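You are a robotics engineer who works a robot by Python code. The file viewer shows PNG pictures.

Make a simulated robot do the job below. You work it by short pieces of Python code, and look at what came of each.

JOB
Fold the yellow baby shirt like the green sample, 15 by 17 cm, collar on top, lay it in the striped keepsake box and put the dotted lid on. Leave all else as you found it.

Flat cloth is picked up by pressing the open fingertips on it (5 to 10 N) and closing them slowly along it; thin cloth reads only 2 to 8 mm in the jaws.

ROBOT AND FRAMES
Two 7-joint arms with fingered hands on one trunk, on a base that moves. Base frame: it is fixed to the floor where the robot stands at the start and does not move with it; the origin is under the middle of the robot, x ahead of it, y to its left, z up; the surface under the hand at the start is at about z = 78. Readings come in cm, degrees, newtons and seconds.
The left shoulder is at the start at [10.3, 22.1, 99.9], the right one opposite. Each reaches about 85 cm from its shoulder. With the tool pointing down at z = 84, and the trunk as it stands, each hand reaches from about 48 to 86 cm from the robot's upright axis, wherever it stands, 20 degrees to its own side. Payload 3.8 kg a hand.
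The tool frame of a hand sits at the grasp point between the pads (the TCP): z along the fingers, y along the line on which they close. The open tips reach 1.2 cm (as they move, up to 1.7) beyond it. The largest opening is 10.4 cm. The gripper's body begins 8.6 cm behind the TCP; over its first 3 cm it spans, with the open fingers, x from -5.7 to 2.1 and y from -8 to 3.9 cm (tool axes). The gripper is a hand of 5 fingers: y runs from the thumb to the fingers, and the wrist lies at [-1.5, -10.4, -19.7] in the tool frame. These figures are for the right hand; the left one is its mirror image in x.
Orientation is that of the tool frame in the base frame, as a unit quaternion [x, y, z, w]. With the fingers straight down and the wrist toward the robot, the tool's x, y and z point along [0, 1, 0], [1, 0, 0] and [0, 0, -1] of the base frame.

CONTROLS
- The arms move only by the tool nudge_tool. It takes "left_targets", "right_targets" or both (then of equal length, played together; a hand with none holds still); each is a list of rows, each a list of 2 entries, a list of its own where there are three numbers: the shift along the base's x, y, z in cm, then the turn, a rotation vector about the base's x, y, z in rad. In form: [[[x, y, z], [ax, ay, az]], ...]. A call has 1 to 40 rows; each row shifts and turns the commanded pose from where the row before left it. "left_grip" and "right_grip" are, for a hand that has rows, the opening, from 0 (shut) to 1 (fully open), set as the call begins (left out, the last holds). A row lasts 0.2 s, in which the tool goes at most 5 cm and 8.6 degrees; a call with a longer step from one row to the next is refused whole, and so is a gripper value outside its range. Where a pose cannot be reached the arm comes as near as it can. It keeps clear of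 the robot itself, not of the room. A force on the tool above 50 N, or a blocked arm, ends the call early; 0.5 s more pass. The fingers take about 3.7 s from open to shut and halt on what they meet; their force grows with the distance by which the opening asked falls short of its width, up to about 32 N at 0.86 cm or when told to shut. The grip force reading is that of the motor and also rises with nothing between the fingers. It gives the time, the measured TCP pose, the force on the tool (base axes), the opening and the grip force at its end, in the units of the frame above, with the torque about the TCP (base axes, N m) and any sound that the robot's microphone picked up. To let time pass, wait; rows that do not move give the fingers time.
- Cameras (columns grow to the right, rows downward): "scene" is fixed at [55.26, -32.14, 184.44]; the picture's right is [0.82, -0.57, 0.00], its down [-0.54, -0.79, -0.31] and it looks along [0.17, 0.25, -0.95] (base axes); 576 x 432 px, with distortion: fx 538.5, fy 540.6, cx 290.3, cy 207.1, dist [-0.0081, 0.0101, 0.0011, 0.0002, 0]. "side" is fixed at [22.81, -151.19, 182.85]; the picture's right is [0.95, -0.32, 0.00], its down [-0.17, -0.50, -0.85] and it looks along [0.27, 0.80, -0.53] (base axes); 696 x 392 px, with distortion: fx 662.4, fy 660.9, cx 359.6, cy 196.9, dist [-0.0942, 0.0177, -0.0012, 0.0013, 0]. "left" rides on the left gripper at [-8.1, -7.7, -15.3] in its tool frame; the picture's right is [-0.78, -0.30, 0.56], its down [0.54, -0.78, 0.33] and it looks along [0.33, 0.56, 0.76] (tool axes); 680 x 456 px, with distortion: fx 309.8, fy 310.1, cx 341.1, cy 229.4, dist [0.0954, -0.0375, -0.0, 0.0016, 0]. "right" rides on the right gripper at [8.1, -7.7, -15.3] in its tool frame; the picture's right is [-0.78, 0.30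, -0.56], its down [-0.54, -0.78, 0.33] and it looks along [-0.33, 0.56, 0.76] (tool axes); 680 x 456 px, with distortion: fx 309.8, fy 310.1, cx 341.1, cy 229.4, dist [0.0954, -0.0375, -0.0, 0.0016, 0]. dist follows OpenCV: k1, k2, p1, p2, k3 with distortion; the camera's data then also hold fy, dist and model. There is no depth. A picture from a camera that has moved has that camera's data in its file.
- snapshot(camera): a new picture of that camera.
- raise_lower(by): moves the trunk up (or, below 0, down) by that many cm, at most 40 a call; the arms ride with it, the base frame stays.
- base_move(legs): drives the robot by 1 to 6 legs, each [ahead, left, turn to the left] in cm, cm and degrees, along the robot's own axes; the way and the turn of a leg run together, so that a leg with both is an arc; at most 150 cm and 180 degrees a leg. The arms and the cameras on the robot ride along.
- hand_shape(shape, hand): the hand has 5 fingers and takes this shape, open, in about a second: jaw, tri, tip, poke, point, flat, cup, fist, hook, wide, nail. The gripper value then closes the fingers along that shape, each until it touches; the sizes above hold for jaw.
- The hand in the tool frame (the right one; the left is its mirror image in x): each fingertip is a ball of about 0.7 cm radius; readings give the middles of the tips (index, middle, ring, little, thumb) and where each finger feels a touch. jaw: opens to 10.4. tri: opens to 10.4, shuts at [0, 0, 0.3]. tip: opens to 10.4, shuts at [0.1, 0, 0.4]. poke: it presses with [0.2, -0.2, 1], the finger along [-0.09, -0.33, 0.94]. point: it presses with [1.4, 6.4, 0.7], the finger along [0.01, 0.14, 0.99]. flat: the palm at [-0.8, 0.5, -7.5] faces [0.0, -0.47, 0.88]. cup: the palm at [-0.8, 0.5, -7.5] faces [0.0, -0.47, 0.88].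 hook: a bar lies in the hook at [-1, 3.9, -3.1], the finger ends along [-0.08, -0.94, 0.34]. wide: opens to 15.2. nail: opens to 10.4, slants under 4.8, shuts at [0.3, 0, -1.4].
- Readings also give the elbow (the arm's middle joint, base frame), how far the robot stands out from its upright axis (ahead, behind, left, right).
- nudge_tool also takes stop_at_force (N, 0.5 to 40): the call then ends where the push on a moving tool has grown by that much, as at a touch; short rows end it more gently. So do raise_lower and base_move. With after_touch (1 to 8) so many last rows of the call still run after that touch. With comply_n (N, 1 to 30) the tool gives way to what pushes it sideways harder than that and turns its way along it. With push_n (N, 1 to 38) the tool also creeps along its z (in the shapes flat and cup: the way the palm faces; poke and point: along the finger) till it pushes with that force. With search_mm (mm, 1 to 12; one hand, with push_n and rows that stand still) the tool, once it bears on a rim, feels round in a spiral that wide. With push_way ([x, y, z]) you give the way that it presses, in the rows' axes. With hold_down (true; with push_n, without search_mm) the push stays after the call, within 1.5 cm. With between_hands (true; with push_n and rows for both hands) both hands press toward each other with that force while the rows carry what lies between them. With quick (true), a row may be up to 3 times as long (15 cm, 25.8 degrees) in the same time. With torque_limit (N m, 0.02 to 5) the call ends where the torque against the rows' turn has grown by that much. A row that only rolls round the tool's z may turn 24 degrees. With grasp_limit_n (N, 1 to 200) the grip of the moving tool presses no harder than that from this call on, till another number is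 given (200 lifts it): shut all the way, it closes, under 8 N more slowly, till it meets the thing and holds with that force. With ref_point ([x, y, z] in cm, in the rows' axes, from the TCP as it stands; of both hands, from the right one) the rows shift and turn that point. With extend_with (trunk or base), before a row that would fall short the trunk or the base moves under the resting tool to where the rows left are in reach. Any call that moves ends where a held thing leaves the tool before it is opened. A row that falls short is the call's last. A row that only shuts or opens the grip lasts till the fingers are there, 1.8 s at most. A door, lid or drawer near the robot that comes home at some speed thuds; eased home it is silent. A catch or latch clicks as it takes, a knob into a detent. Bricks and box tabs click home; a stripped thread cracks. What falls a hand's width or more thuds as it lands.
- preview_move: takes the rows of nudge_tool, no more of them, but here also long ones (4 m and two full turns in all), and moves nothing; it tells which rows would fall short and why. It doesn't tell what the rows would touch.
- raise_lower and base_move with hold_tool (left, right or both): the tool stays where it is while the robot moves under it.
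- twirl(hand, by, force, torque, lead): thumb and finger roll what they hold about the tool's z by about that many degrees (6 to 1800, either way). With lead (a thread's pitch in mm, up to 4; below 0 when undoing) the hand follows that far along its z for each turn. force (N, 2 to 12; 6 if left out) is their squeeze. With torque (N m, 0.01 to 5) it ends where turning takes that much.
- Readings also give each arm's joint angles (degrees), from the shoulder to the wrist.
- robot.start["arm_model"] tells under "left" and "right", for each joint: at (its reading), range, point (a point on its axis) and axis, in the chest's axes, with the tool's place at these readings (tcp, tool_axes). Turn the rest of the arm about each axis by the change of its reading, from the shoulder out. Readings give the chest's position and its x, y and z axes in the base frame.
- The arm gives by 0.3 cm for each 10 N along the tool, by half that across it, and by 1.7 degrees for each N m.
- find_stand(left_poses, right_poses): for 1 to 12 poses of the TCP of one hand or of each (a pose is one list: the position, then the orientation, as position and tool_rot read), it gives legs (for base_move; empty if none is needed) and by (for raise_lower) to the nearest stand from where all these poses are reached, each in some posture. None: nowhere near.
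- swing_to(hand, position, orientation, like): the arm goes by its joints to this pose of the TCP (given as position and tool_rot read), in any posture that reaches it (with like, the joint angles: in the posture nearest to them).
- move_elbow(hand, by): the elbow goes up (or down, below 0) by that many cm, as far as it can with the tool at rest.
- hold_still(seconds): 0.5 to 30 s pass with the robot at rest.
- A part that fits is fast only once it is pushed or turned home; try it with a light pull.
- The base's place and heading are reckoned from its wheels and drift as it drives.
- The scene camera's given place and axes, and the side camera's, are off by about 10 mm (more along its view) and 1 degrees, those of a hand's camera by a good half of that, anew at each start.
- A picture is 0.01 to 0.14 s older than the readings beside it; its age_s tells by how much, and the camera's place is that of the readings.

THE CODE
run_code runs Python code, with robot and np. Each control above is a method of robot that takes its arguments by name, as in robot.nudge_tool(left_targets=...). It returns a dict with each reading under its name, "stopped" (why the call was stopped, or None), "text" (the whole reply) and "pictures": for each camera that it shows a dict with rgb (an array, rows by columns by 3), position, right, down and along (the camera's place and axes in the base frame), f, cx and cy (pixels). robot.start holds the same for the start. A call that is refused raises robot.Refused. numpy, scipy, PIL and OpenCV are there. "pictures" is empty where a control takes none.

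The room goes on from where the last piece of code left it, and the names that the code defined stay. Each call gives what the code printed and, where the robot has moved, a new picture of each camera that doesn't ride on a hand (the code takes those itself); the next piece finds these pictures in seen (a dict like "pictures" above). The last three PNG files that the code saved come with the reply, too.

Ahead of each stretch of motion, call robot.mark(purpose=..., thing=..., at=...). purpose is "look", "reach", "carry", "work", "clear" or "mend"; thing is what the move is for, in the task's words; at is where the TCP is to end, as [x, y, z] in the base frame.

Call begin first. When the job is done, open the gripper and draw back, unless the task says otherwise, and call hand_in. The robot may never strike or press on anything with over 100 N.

Request:
begin()

```text
The code runs in /workdir/runs/start0.
t: 0.0
left_position: [44.47, 18.99, 101.12]
left_tool_rot: [0.706, 0.708, -0.003, -0.005]
left_wrist_force: [0.0, 0.0, 0.0]
left_wrist_torque: [0.0, 0.0, 0.0]
left_grip_width: 10.36
left_finger_force: 0.1
left_shape: jaw
left_fingertips: [[-0.64, 5.86, 0.36], [1.12, 5.92, 0.44], [2.82, 6.02, 0.01], [4.28, 5.69, -1.88], [-0.03, -5.82, 0.24]]
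left_joint angles: [136.9, 66.9, -75.5, 129.5, 91.4, -97.4, 62.3]
left_elbow: [22.41, 47.8, 107.1]
right_position: [52.02, -23.31, 88.8]
right_tool_rot: [0.707, 0.708, -0.002, -0.002]
right_wrist_force: [0.0, 0.0, 0.0]
right_wrist_torque: [0.0, 0.0, 0.0]
right_grip_width: 10.36
right_finger_force: 0.2
right_shape: jaw
right_fingertips: [[0.56, 5.78, 0.3], [-1.06, 5.89, 0.41], [-2.74, 5.9, -0.02], [-4.24, 5.65, -1.83], [-0.01, -5.92, 0.23]]
right_joint angles: [68.9, 60.6, -28.4, 128.0, 59.5, -97.5, 46.5]
right_elbow: [23.79, -46.8, 91.79]
trunk travel left (down, up): [-9.8, 35.8]
robot x, y, heading: [-0.3, -0.07, -0.0]
stands out: [60.0, 32.0, 55.0, 55.0]
chest position: [6.54, -0.01, 101.17]
chest axes: [[0.9447, 0.0, -0.3278], [0.0, 1.0, 0.0], [0.3278, 0.0, 0.9447]]
at 0 s; pictures: scene, side
```

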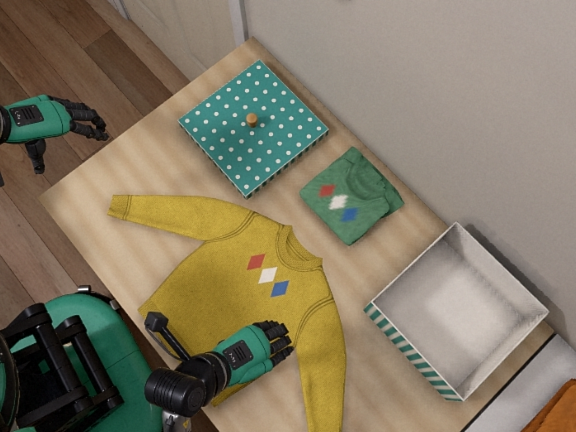

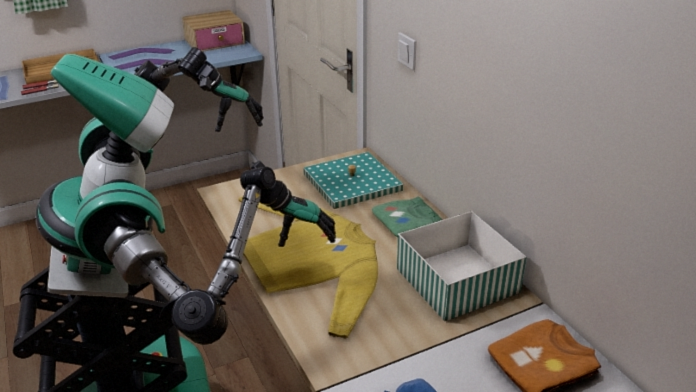

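```python
import cv2, json
from PIL import Image
S=robot.start
print(S.keys())
for k,v in S['pictures'].items():
    print(k,{a:(b if a!='rgb' else b.shape) for a,b in v.items()})
print(S['arm_model'])
def save(pic,name,scale=2,crop=None):
    im=pic['rgb'] if isinstance(pic,dict) else pic
    if crop: im=im[crop[1]:crop[3],crop[0]:crop[2]]
    im=cv2.resize(np.ascontiguousarray(im),None,fx=scale,fy=scale,interpolation=cv2.INTER_CUBIC)
    Image.fromarray(im).save(name)
r=robot.snapshot(camera='left'); L0=r['pictures']['left']
r=robot.snapshot(camera='right'); R0=r['pictures']['right']
print(r['text'])
save(S['pictures']['scene'],'scene0.png',3)
save(L0,'l0.png',2); save(R0,'r0.png',2)
```

```text
dict_keys(['stopped', 'text', 't', 'left_position', 'left_tool_rot', 'left_wrist_force', 'left_wrist_torque', 'left_grip_width', 'left_finger_force', 'left_shape', 'left_fingertips', 'left_joint angles', 'left_elbow', 'right_position', 'right_tool_rot', 'right_wrist_force', 'right_wrist_torque', 'right_grip_width', 'right_finger_force', 'right_shape', 'right_fingertips', 'right_joint angles', 'right_elbow', 'trunk travel left (down, up)', 'robot x, y, heading', 'stands out', 'chest position', 'chest axes', 'pictures', 'arm_model'])
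scene {'position': array([ 55.26, -32.14, 184.44]), 'right': array([ 0.825 , -0.5652,  0.    ]), 'down': array([-0.5379, -0.7851, -0.3072]), 'along': array([ 0.1736,  0.2534, -0.9517]), 'f': 538.5, 'cx': 290.3, 'cy': 207.1, 'fy': 540.6, 'dist': array([-0.0081,  0.0101,  0.0011,  0.0002,  0.    ]), 'model': 'radial', 'age_s': 0.048, 'rgb': (432, 576, 3)}
right {'position': array([ 44.37, -15.19, 104.05]), 'right': array([ 0.3001, -0.7766,  0.554 ]), 'down': array([-0.7777, -0.5355, -0.3294]), 'along': array([ 0.5524, -0.332 , -0.7646]), 'f': 309.8, 'cx': 341.1, 'cy': 229.4, 'fy': 310.1, 'dist': array([ 0.0954, -0.0375, -0.    ,  0.0016,  0.    ]), 'model': 'radial', 'age_s': 0.037, 'rgb': (456, 680, 3)}
left {'position': array([ 36.94,  10.86, 116.44]), 'right': array([-0.3   , -0.774 , -0.5577]), 'down': array([-0.7813,  0.5348, -0.3219]), 'along': array([ 0.5473,  0.3392, -0.7651]), 'f': 309.8, 'cx': 341.1, 'cy': 229.4, 'fy': 310.1, 'dist': array([ 0.0954, -0.0375, -0.    ,  0.0016,  0.    ]), 'model': 'radial', 'age_s': 0.022, 'rgb': (456, 680, 3)}
side {'position': array([  22.81, -151.19,  182.85]), 'right': array([ 0.9459, -0.3245,  0.    ]), 'down': array([-0.1724, -0.5026, -0.8472]), 'along': array([ 0.2749,  0.8014, -0.5313]), 'f': 662.4, 'cx': 359.6, 'cy': 196.9, 'fy': 660.9, 'dist': array([-0.0942,  0.0177, -0.0012,  0.0013,  0.    ]), 'model': 'radial', 'age_s': 0.027, 'rgb': (392, 696, 3)}
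{'left': {'at': [136.85, 66.86, -75.47, 129.53, 91.4, -97.43, 62.34], 'range': [[-66.0, 170.0], [-23.0, 147.0], [-147.0, 147.0], [2.0, 144.0], [-164.0, 164.0], [-115.0, 115.0], [-172.0, 172.0]], 'point': [[3.96, 15.21, 0.02], [3.96, 22.11, 0.02], [6.31, 30.17, 2.53], [13.06, 47.84, 10.82], [16.13, 40.0, 17.75], [19.63, 20.4, 27.81], [24.17, 20.43, 24.7]], 'axis': [[0.0, -1.0, 0.0], [-0.7298, 0.0, 0.6836], [-0.2686, -0.9196, -0.2868], [0.8642, -0.0986, -0.4934], [-0.1572, 0.8786, -0.4509], [-0.4989, -0.4647, -0.7316], [-0.8248, -0.0045, 0.5653]], 'slides': [False, False, False, False, False, False, False], 'tcp': [35.82, 19.0, 12.44], 'tool_axes': [[-0.004, 1.0, 0.0022], [0.9479, 0.0031, 0.3185], [0.3185, 0.0033, -0.9479]]}, 'right': {'at': [68.85, 60.57, -28.44, 127.98, 59.48, -97.53, 46.51], 'range': [[-66.0, 170.0], [-23.0, 147.0], [-147.0, 147.0], [2.0, 144.0], [-164.0, 164.0], [-115.0, 115.0], [-172.0, 172.0]], 'point': [[3.96, -15.21, 0.02], [3.96, -22.11, 0.02], [7.98, -29.74, -1.53], [19.43, -46.85, -3.17], [24.64, -40.89, 4.33], [30.72, -24.83, 18.55], [35.28, -24.82, 15.46]], 'axis': [[0.0, -1.0, 0.0], [-0.3605, 0.0, -0.9328], [0.4584, -0.8709, -0.1772], [-0.5427, -0.4321, 0.7203], [0.2727, 0.7204, 0.6377], [0.4088, -0.6868, 0.601], [0.8277, 0.0015, -0.5612]], 'slides': [False, False, False, False, False, False, False], 'tcp': [46.98, -23.3, 3.26], 'tool_axes': [[-0.0024, 1.0, -0.0008], [0.9463, 0.0025, 0.3233], [0.3233, 0.0, -0.9463]]}}
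taken
at 0 s; pictures: scene0.png, l0.png, r0.png
```

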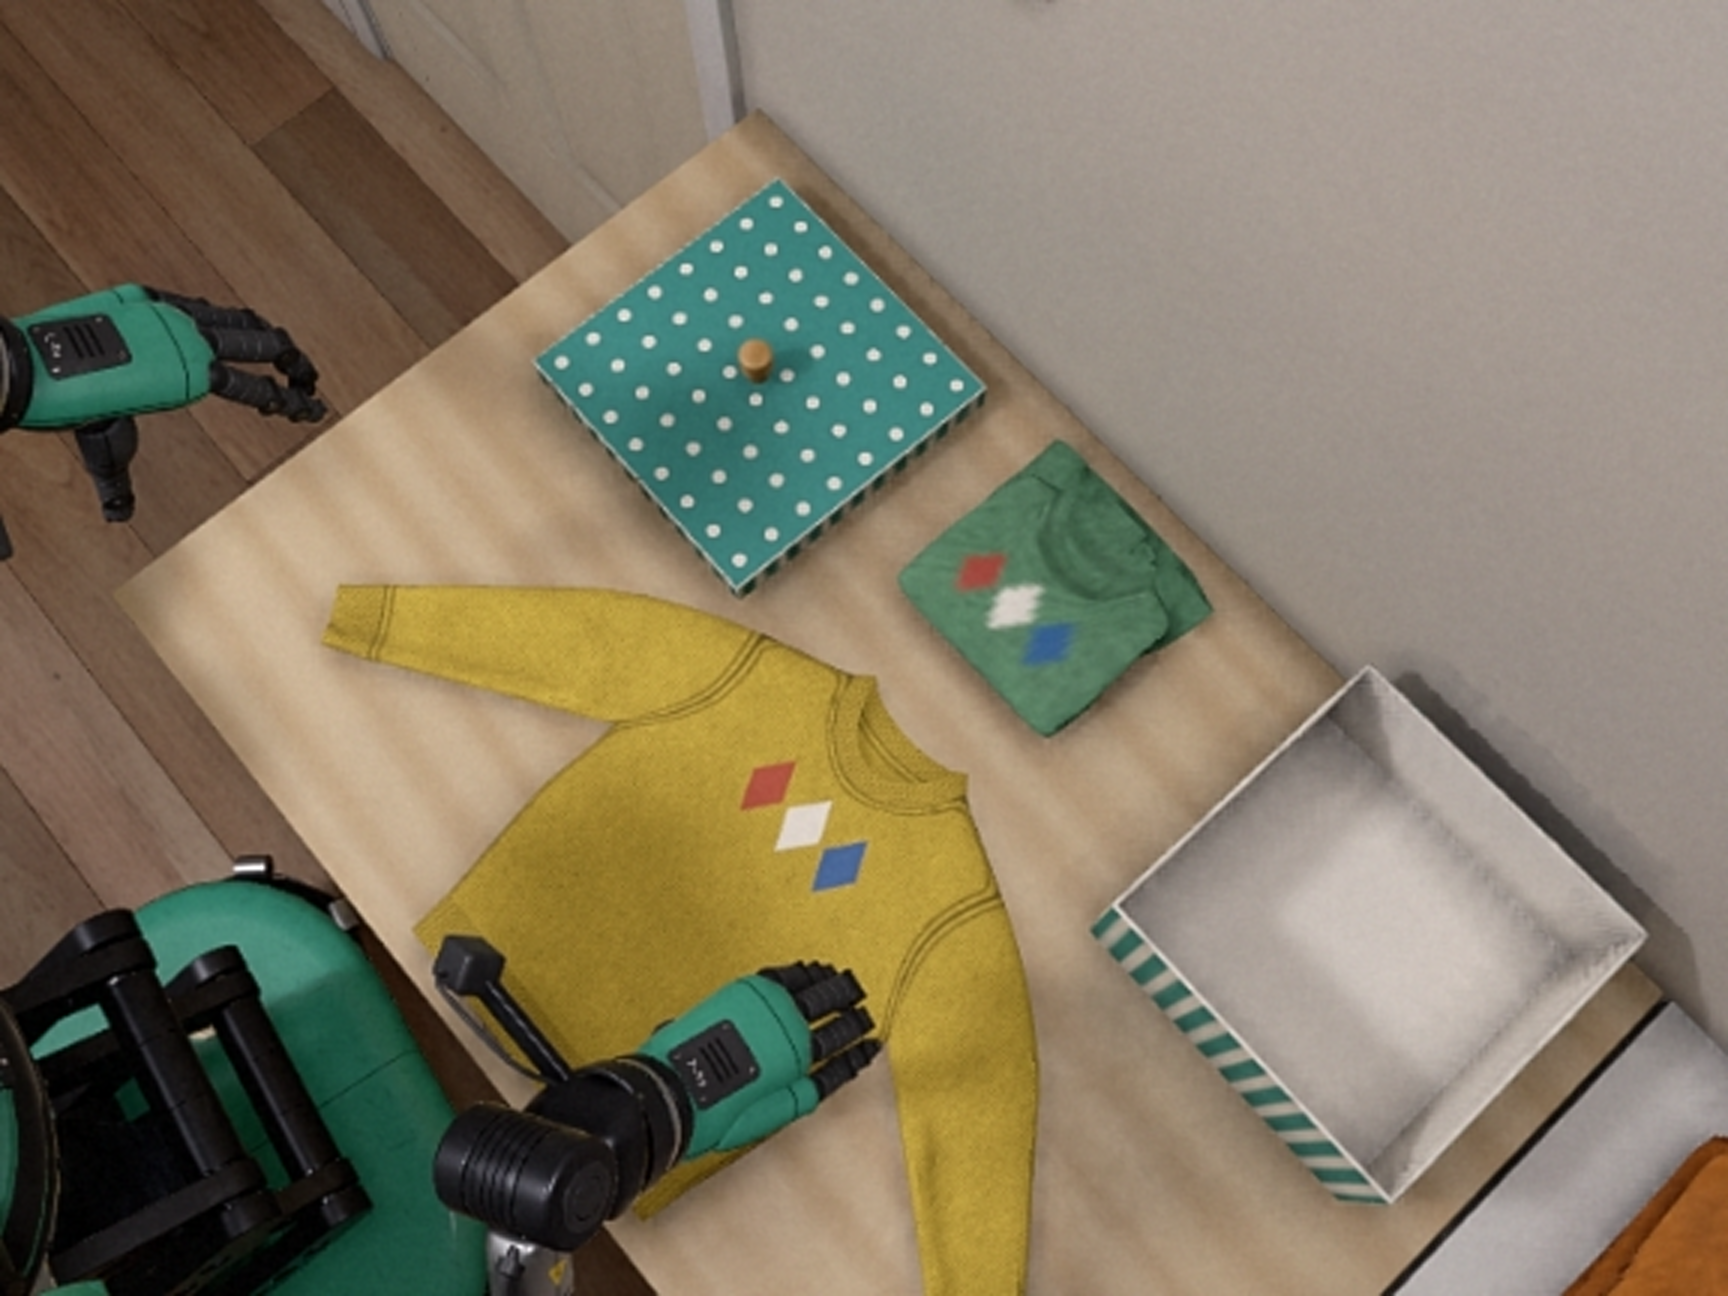

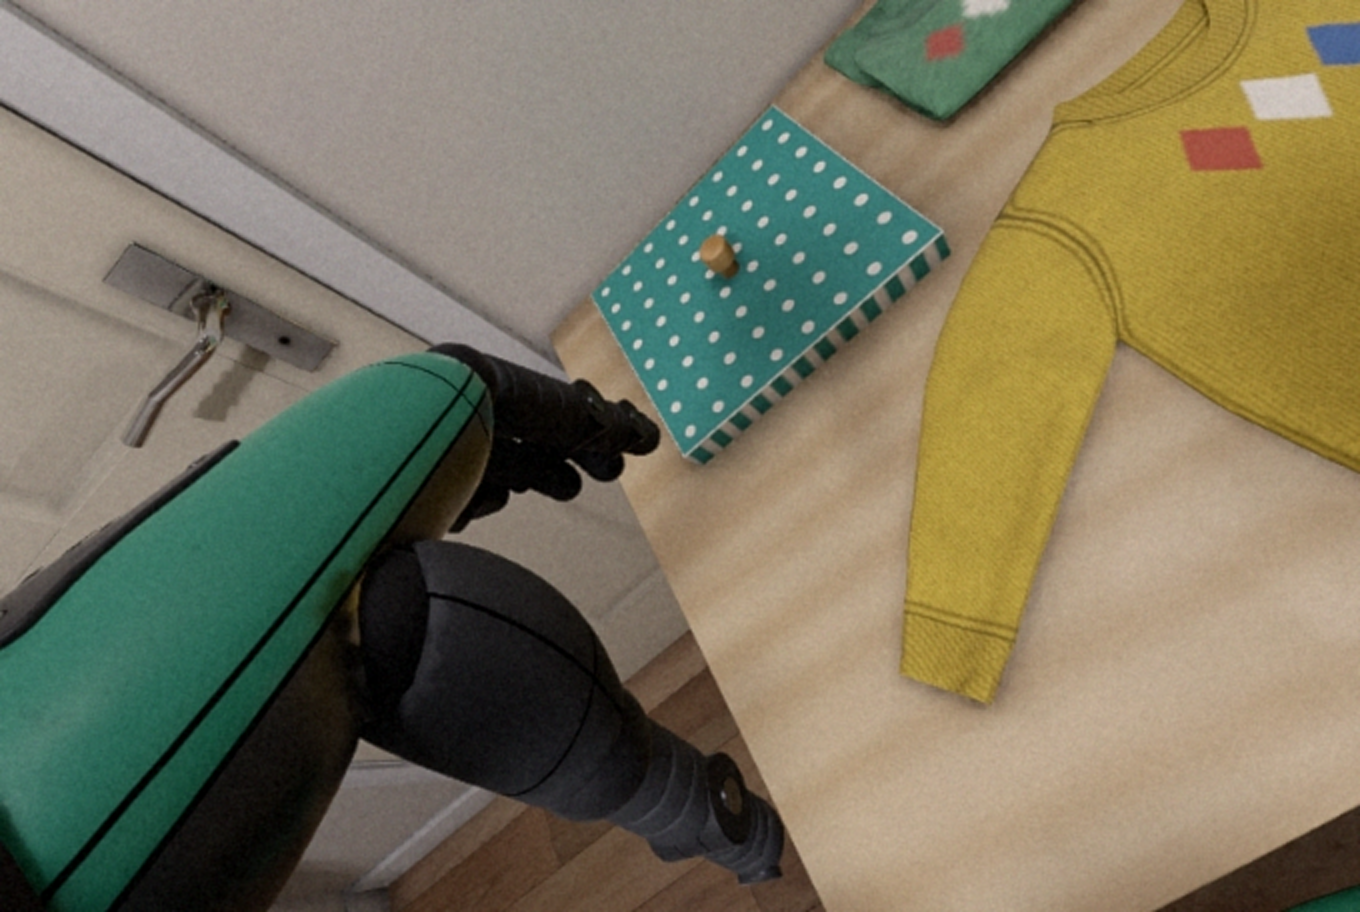

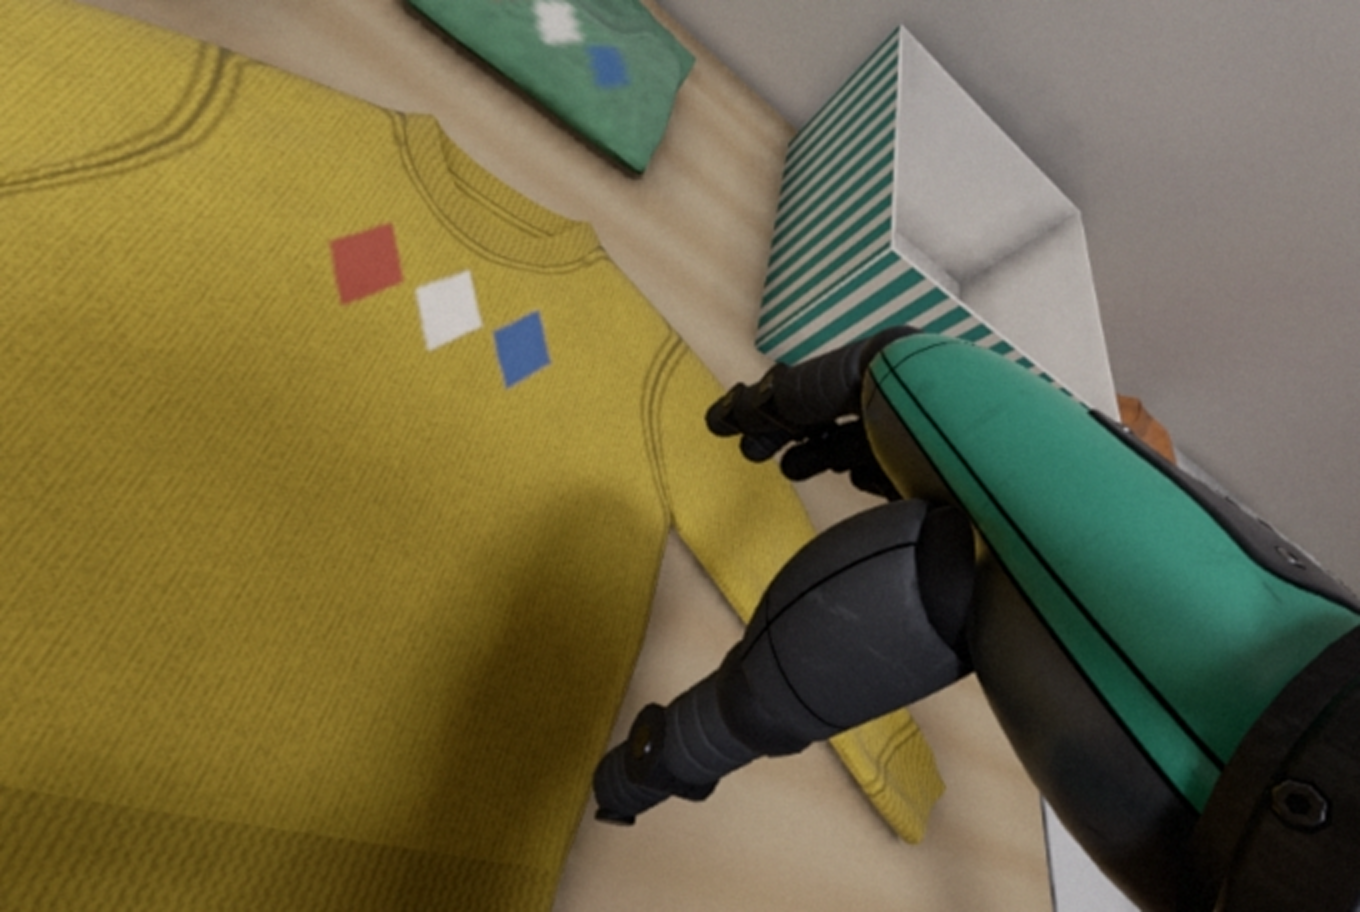

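```python
def proj(c,P):
    P=np.asarray(P,float); d=P-np.asarray(c['position'])
    x=d@np.asarray(c['right']); y=d@np.asarray(c['down']); z=d@np.asarray(c['along'])
    x=x/z;y=y/z; k1,k2,p1,p2,k3=c['dist']; r2=x*x+y*y
    rad=1+k1*r2+k2*r2*r2+k3*r2**3
    xd=x*rad+2*p1*x*y+p2*(r2+2*x*x); yd=y*rad+p1*(r2+2*y*y)+2*p2*x*y
    u=c['f']*xd+c['cx']; v=c['fy']*yd+c['cy']
    bad=(z<=0)|(r2>2.2)
    return np.stack([np.where(bad,-1e4,u),np.where(bad,-1e4,v)],-1)
def ray(c,uv):
    K=np.array([[c['f'],0,c['cx']],[0,c['fy'],c['cy']],[0,0,1]])
    p=cv2.undistortPointsIter(np.array([[uv]],float),K,np.asarray(c['dist'],float),None,None,(3,50,1e-9))[0,0]
    d=p[0]*np.asarray(c['right'])+p[1]*np.asarray(c['down'])+np.asarray(c['along'])
    return d/np.linalg.norm(d)
def hit(c,uv,z):
    d=ray(c,uv); p=np.asarray(c['position']); return p+d*(z-p[2])/d[2]
def tri(obs):
    A=np.zeros((3,3));b=np.zeros(3)
    for c,uv in obs:
        d=ray(c,uv);M=np.eye(3)-np.outer(d,d);A+=M;b+=M@np.asarray(c['position'])
    P=np.linalg.solve(A,b)
    return P,[np.round(proj(c,P)-np.array(uv),1) for c,uv in obs]
def ortho(c,z=78,xr=(25,100),yr=(-70,30),s=12,grid=True,name=None,marks=()):
    xs=xr[1]-np.arange(int((xr[1]-xr[0])*s))/s; ys=yr[1]-np.arange(int((yr[1]-yr[0])*s))/s
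    X,Y=np.meshgrid(xs,ys,indexing='ij')
    uv=proj(c,np.stack([X,Y,np.full_like(X,z)],-1)).astype(np.float32)
    im=cv2.remap(c['rgb'],uv[...,0],uv[...,1],cv2.INTER_CUBIC)
    if grid:
        ov=im.copy()
        for x in range(int(np.ceil(xr[0]/5))*5,int(xr[1])+1,5):
            v=int((xr[1]-x)*s); cv2.line(ov,(0,v),(im.shape[1],v),(255,255,255),1)
        for y in range(int(np.ceil(yr[0]/5))*5,int(yr[1])+1,5):
            u=int((yr[1]-y)*s); cv2.line(ov,(u,0),(u,im.shape[0]),(255,255,255),1)
        im=cv2.addWeighted(im,0.75,ov,0.25,0)
        for x in range(int(np.ceil(xr[0]/5))*5,int(xr[1])+1,5):
            cv2.putText(im,str(x),(2,int((xr[1]-x)*s)+4),0,0.45,(0,255,255),1)
        for y in range(int(np.ceil(yr[0]/5))*5,int(yr[1])+1,5):
            cv2.putText(im,str(y),(int((yr[1]-y)*s)-10,12),0,0.45,(0,255,255),1)
    for m in marks:
        cv2.circle(im,(int((yr[1]-m[1])*s),int((xr[1]-m[0])*s)),4,(255,0,255),-1)
    if name: Image.fromarray(im).save(name)
    return im
sc0=S['pictures']['scene']; sd0=S['pictures']['side']
ortho(sc0,name='o1.png',s=13); ortho(sd0,name='o2.png',s=13)
save(sd0,'side0.png',3,crop=(180,120,620,392))
```

```text
at 0 s; pictures: o1.png, o2.png, side0.png
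```

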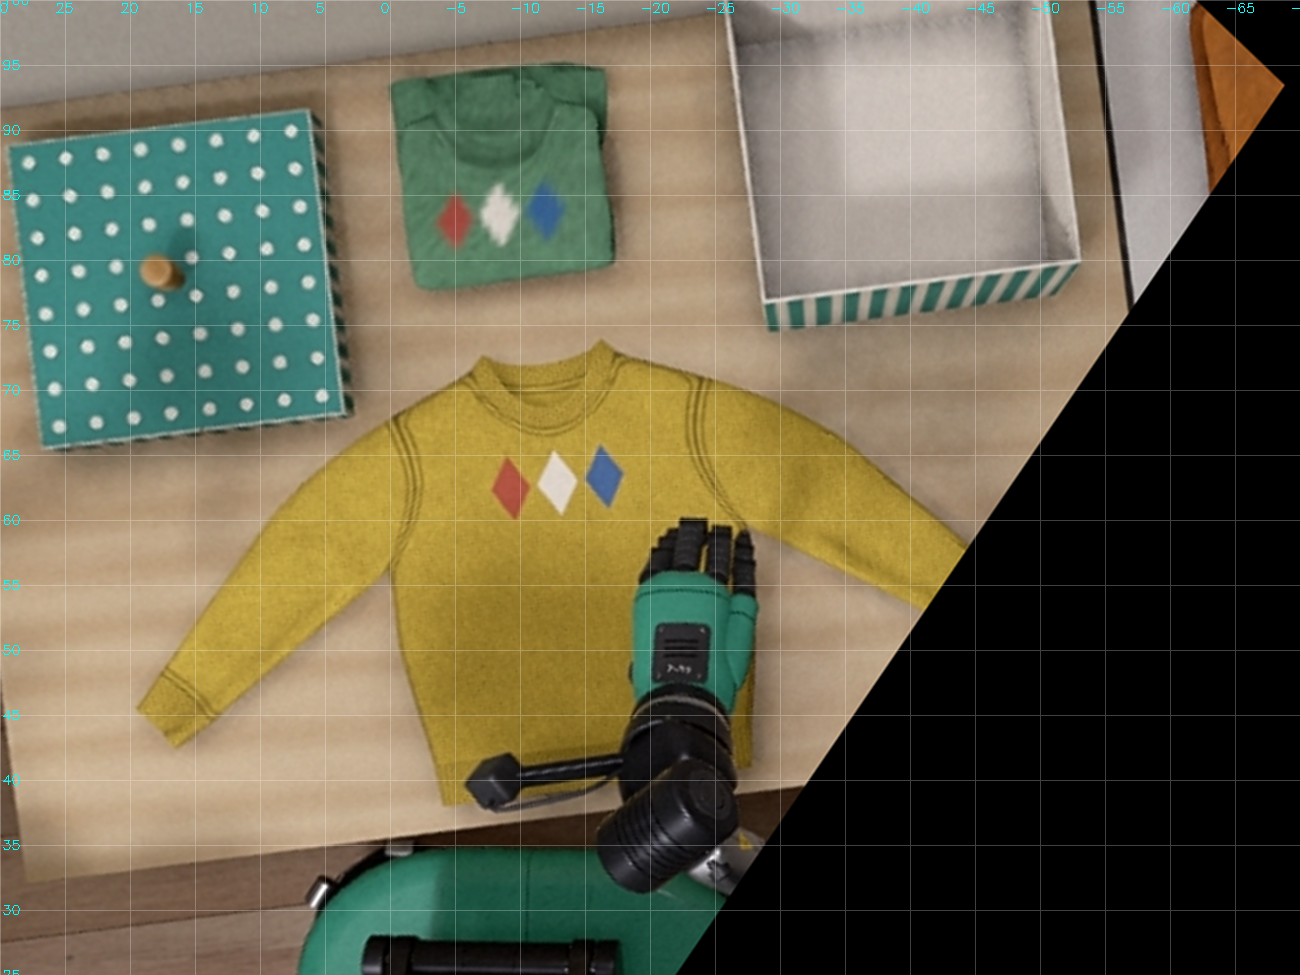

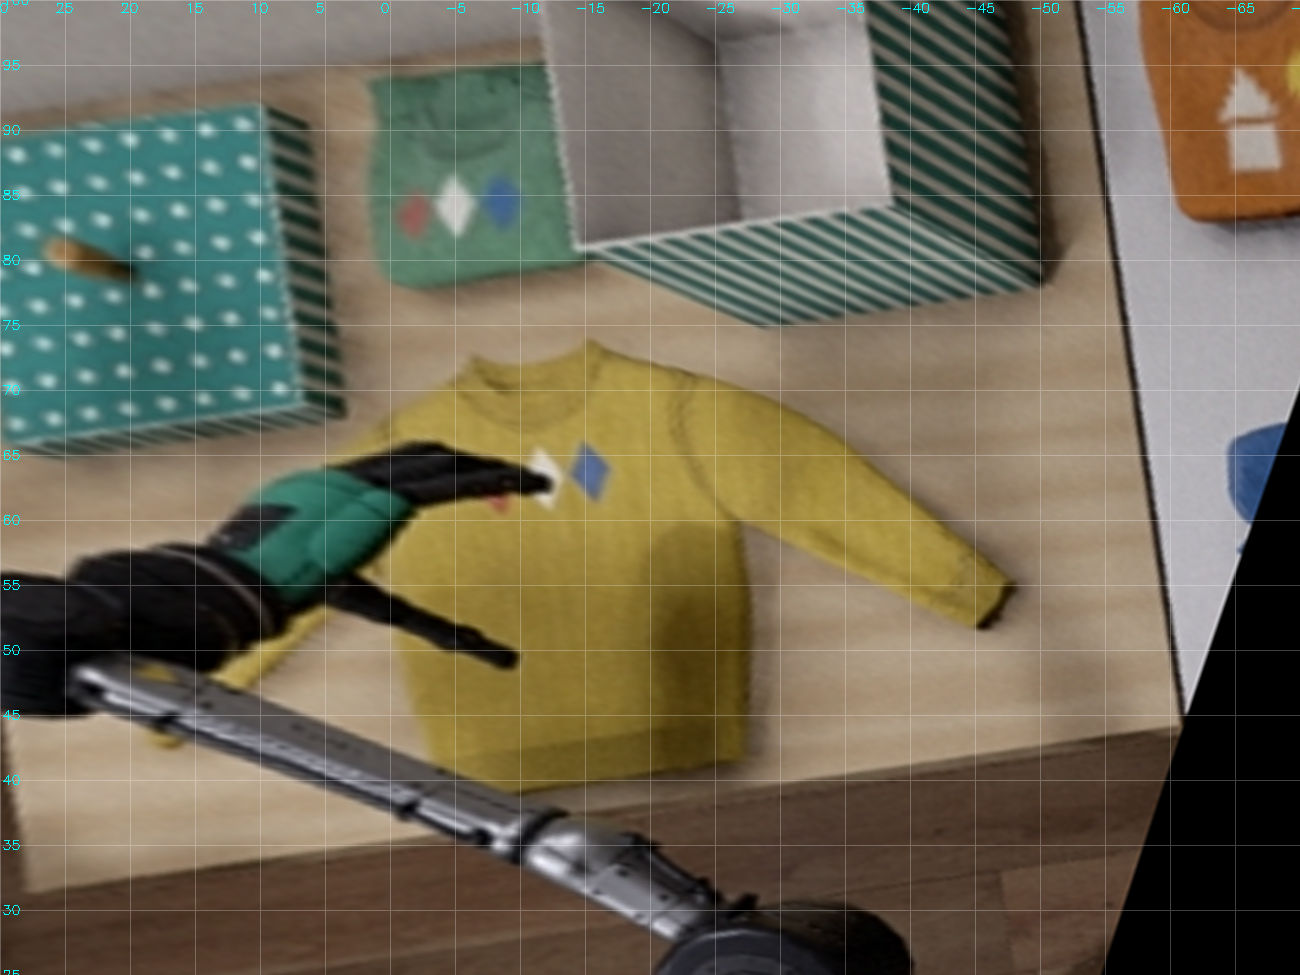

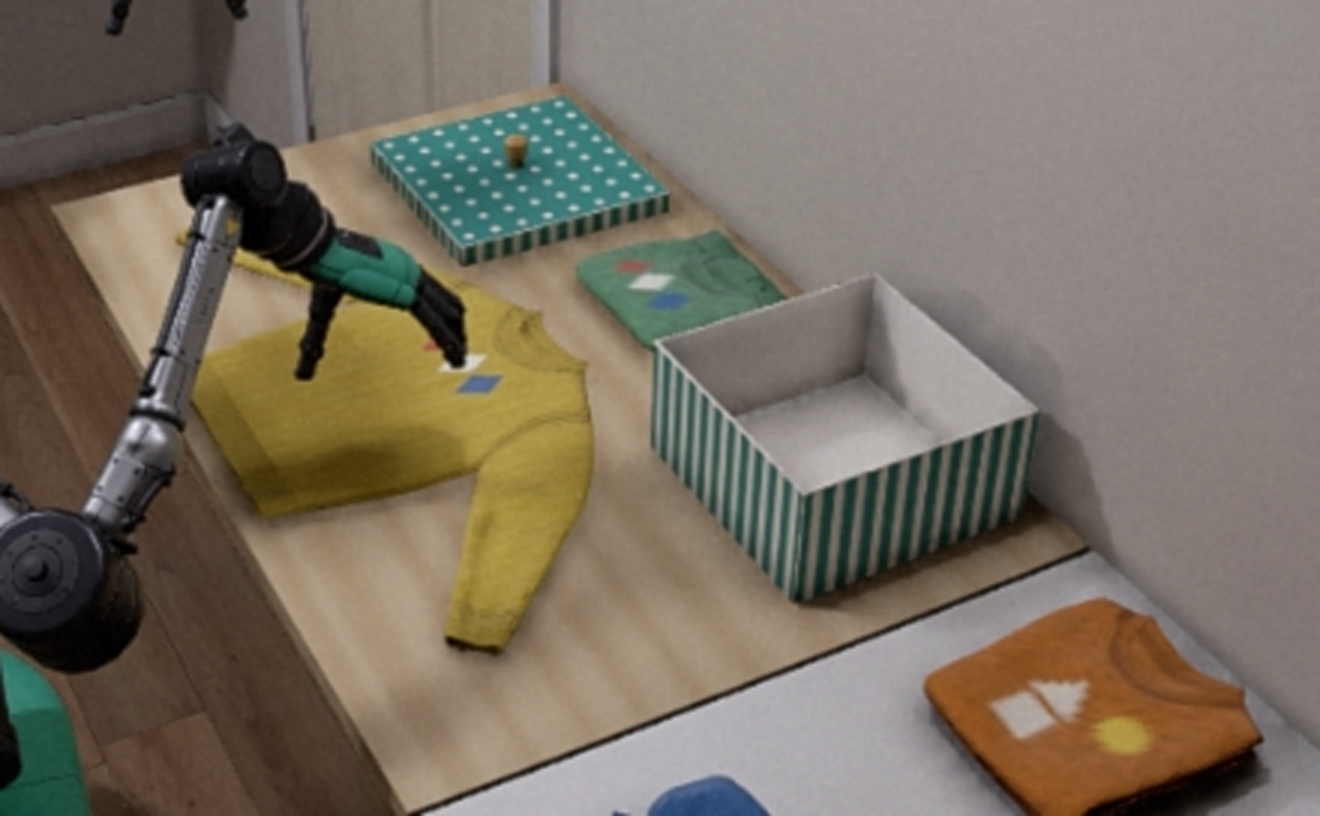

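```python
def zoom(c,box,s,name=None,step=10,gamma=1.0):
    im=c['rgb'][box[1]:box[3],box[0]:box[2]]
    im=cv2.resize(np.ascontiguousarray(im),None,fx=s,fy=s,interpolation=cv2.INTER_CUBIC)
    if gamma!=1: im=(255*(im/255.)**gamma).astype(np.uint8)
    if step:
        for u in range((box[0]//step+1)*step,box[2],step):
            x=int((u-box[0]+0.5)*s); cv2.line(im,(x,0),(x,8),(0,255,255),1); cv2.putText(im,str(u),(x-12,20),0,0.4,(0,255,255),1)
        for v in range((box[1]//step+1)*step,box[3],step):
            y=int((v-box[1]+0.5)*s); cv2.line(im,(0,y),(8,y),(0,255,255),1); cv2.putText(im,str(v),(10,y+4),0,0.4,(0,255,255),1)
    if name: Image.fromarray(im).save(name)
    return im
zoom(sc0,(270,130,420,280),7,'a.png',gamma=0.8)
zoom(R0,(150,0,400,160),5,'b.png',gamma=0.8,step=20)
zoom(L0,(380,0,680,380),3,'c.png',gamma=0.8,step=20)
```

```text
at 0 s; pictures: a.png, b.png, c.png
```

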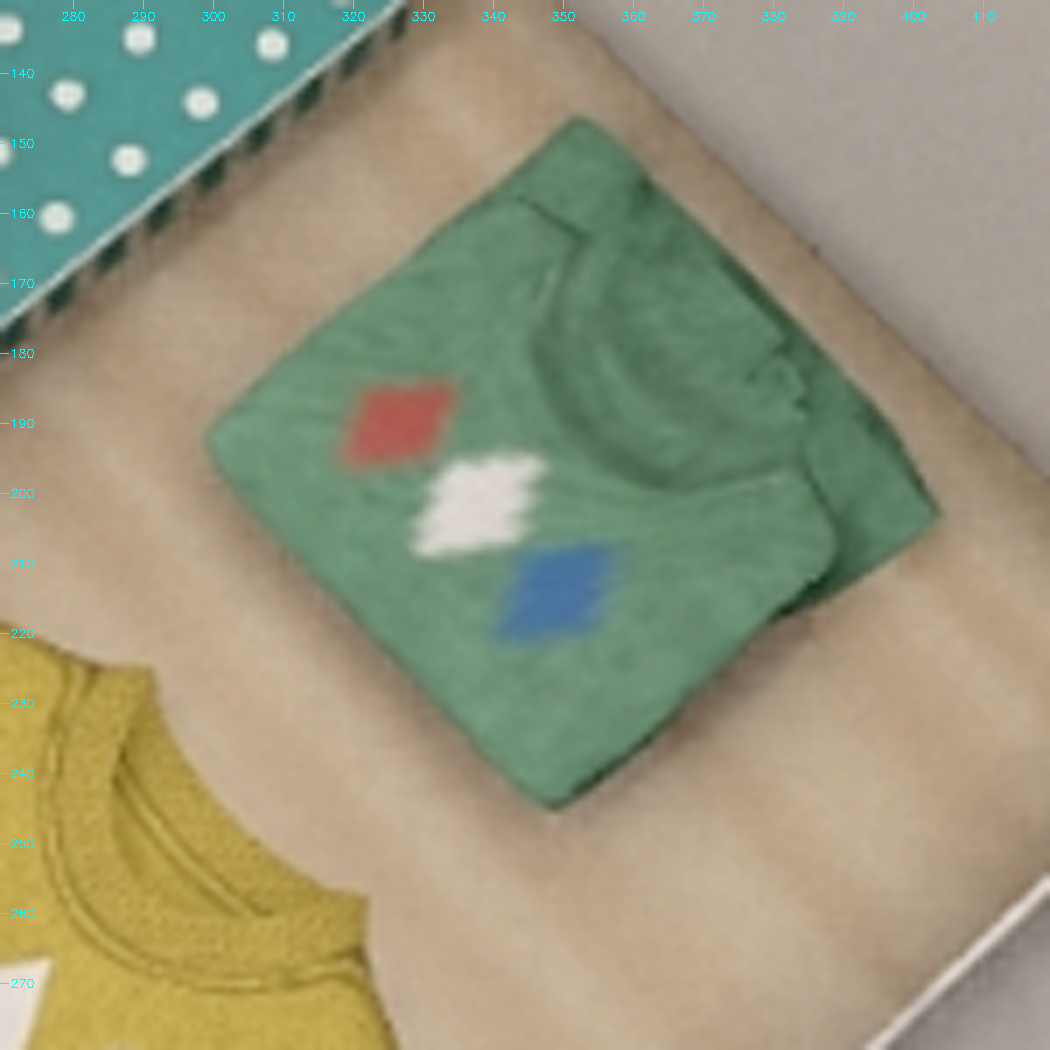

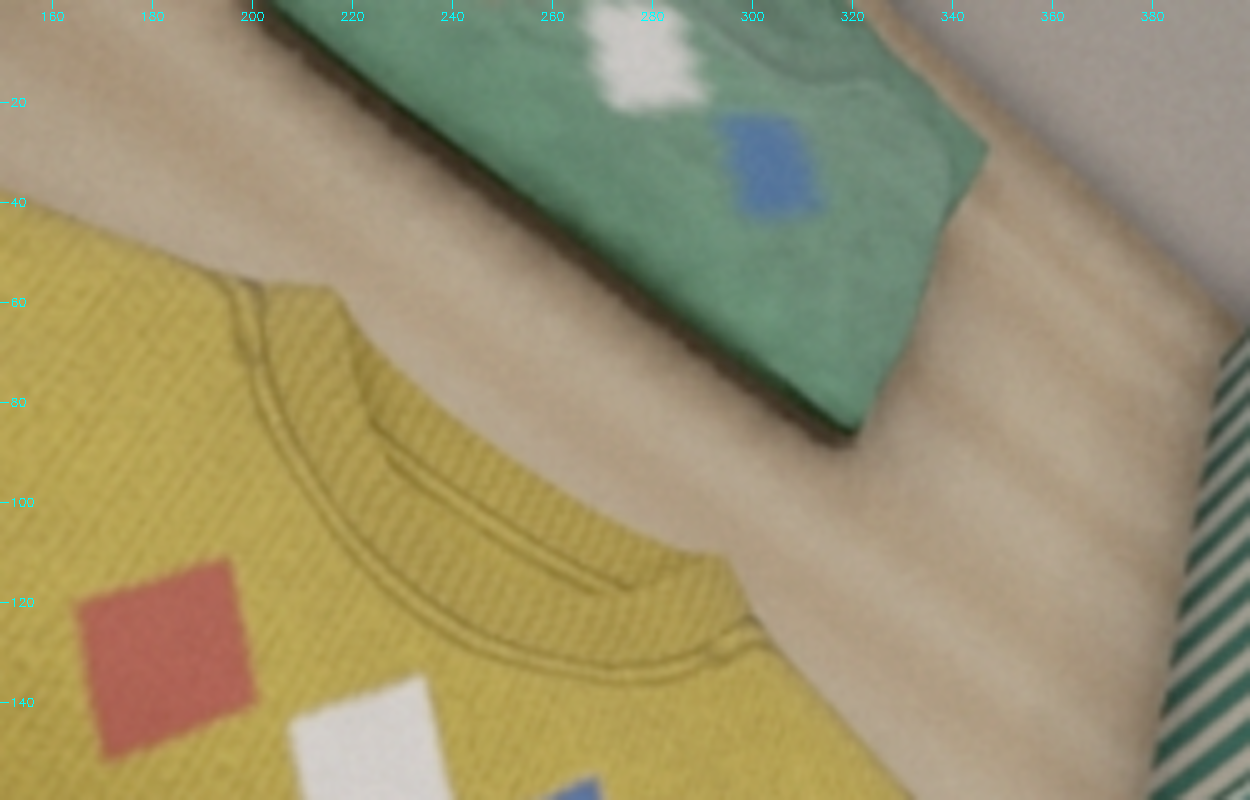

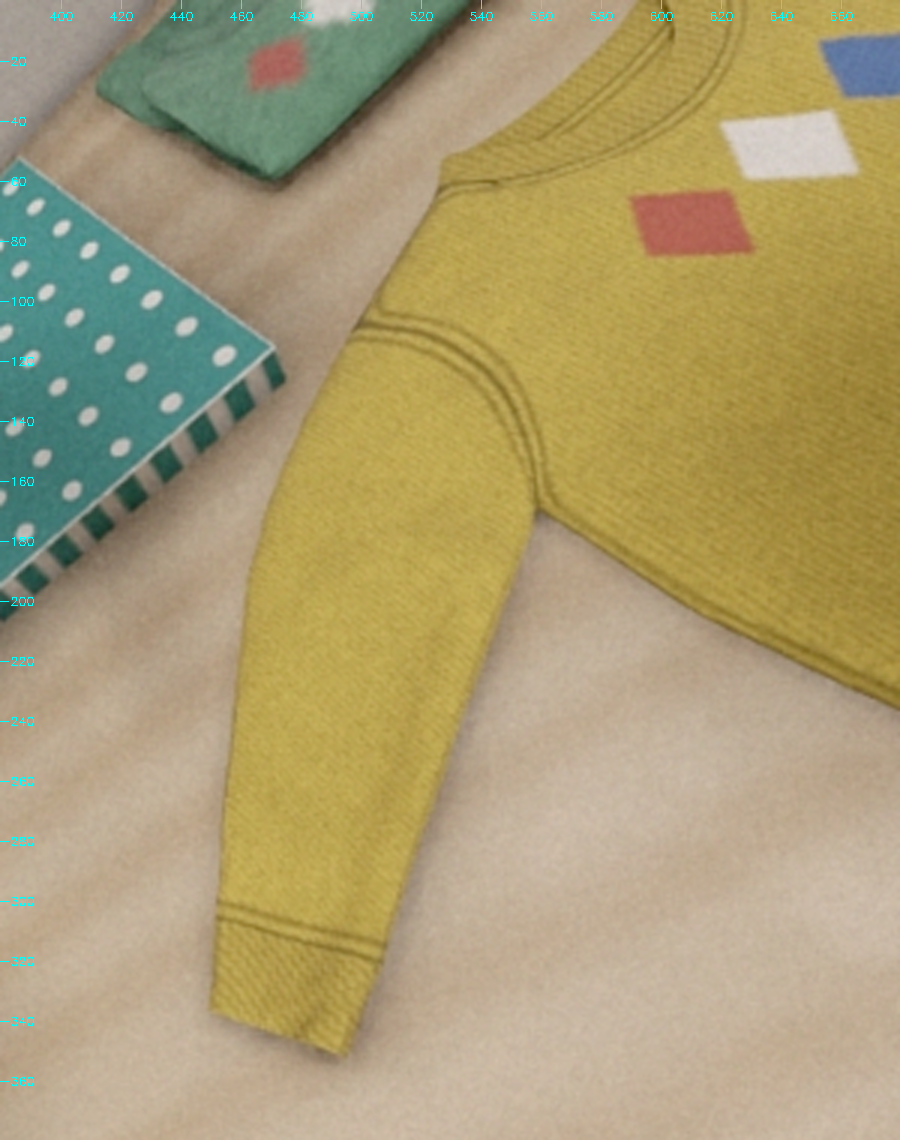

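```python
def blob(c,uv,rad,kind):
    im=c['rgb'].astype(float); u,v=int(round(uv[0])),int(round(uv[1]))
    v0=max(v-rad,0);u0=max(u-rad,0)
    w=im[v0:v+rad+1,u0:u+rad+1]; ref=im[v-1:v+2,u-1:u+2].reshape(-1,3).mean(0)
    d=np.linalg.norm(w-ref,axis=-1); m=(d<kind).astype(np.uint8)
    n,lab=cv2.connectedComponents(m); mm=lab==lab[v-v0,u-u0]
    yy,xx=np.nonzero(mm); return (round(xx.mean()+u0,2),round(yy.mean()+v0,2))
for nm,c,pts in [('sc',sc0,[(256,261),(267,275),(279,288)]),('L',L0,[(610,74),(643,48)]),('R',R0,[(183,131),(224,155),(261,174)]),('sd',sd0,[(333,241),(340,248)])]:
    print(nm,[blob(c,p,30,38) for p in pts])
zoom(sc0,(160,20,350,210),6,'a.png')
zoom(sc0,(350,210,576,420),5,'b.png')
zoom(sd0,(290,140,550,345),5,'c.png')
```

```text
sc [(np.float64(255.48), np.float64(261.39)), (np.float64(267.22), np.float64(274.78)), (np.float64(279.25), np.float64(288.33))]
L [(np.float64(609.87), np.float64(74.29)), (np.float64(642.95), np.float64(48.38))]
R [(np.float64(182.5), np.float64(131.2)), (np.float64(223.67), np.float64(154.17)), (np.float64(260.33), np.float64(173.88))]
sd [(np.float64(333.31), np.float64(241.59)), (np.float64(339.37), np.float64(247.89))]
at 0 s; pictures: a.png, b.png, c.png
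```

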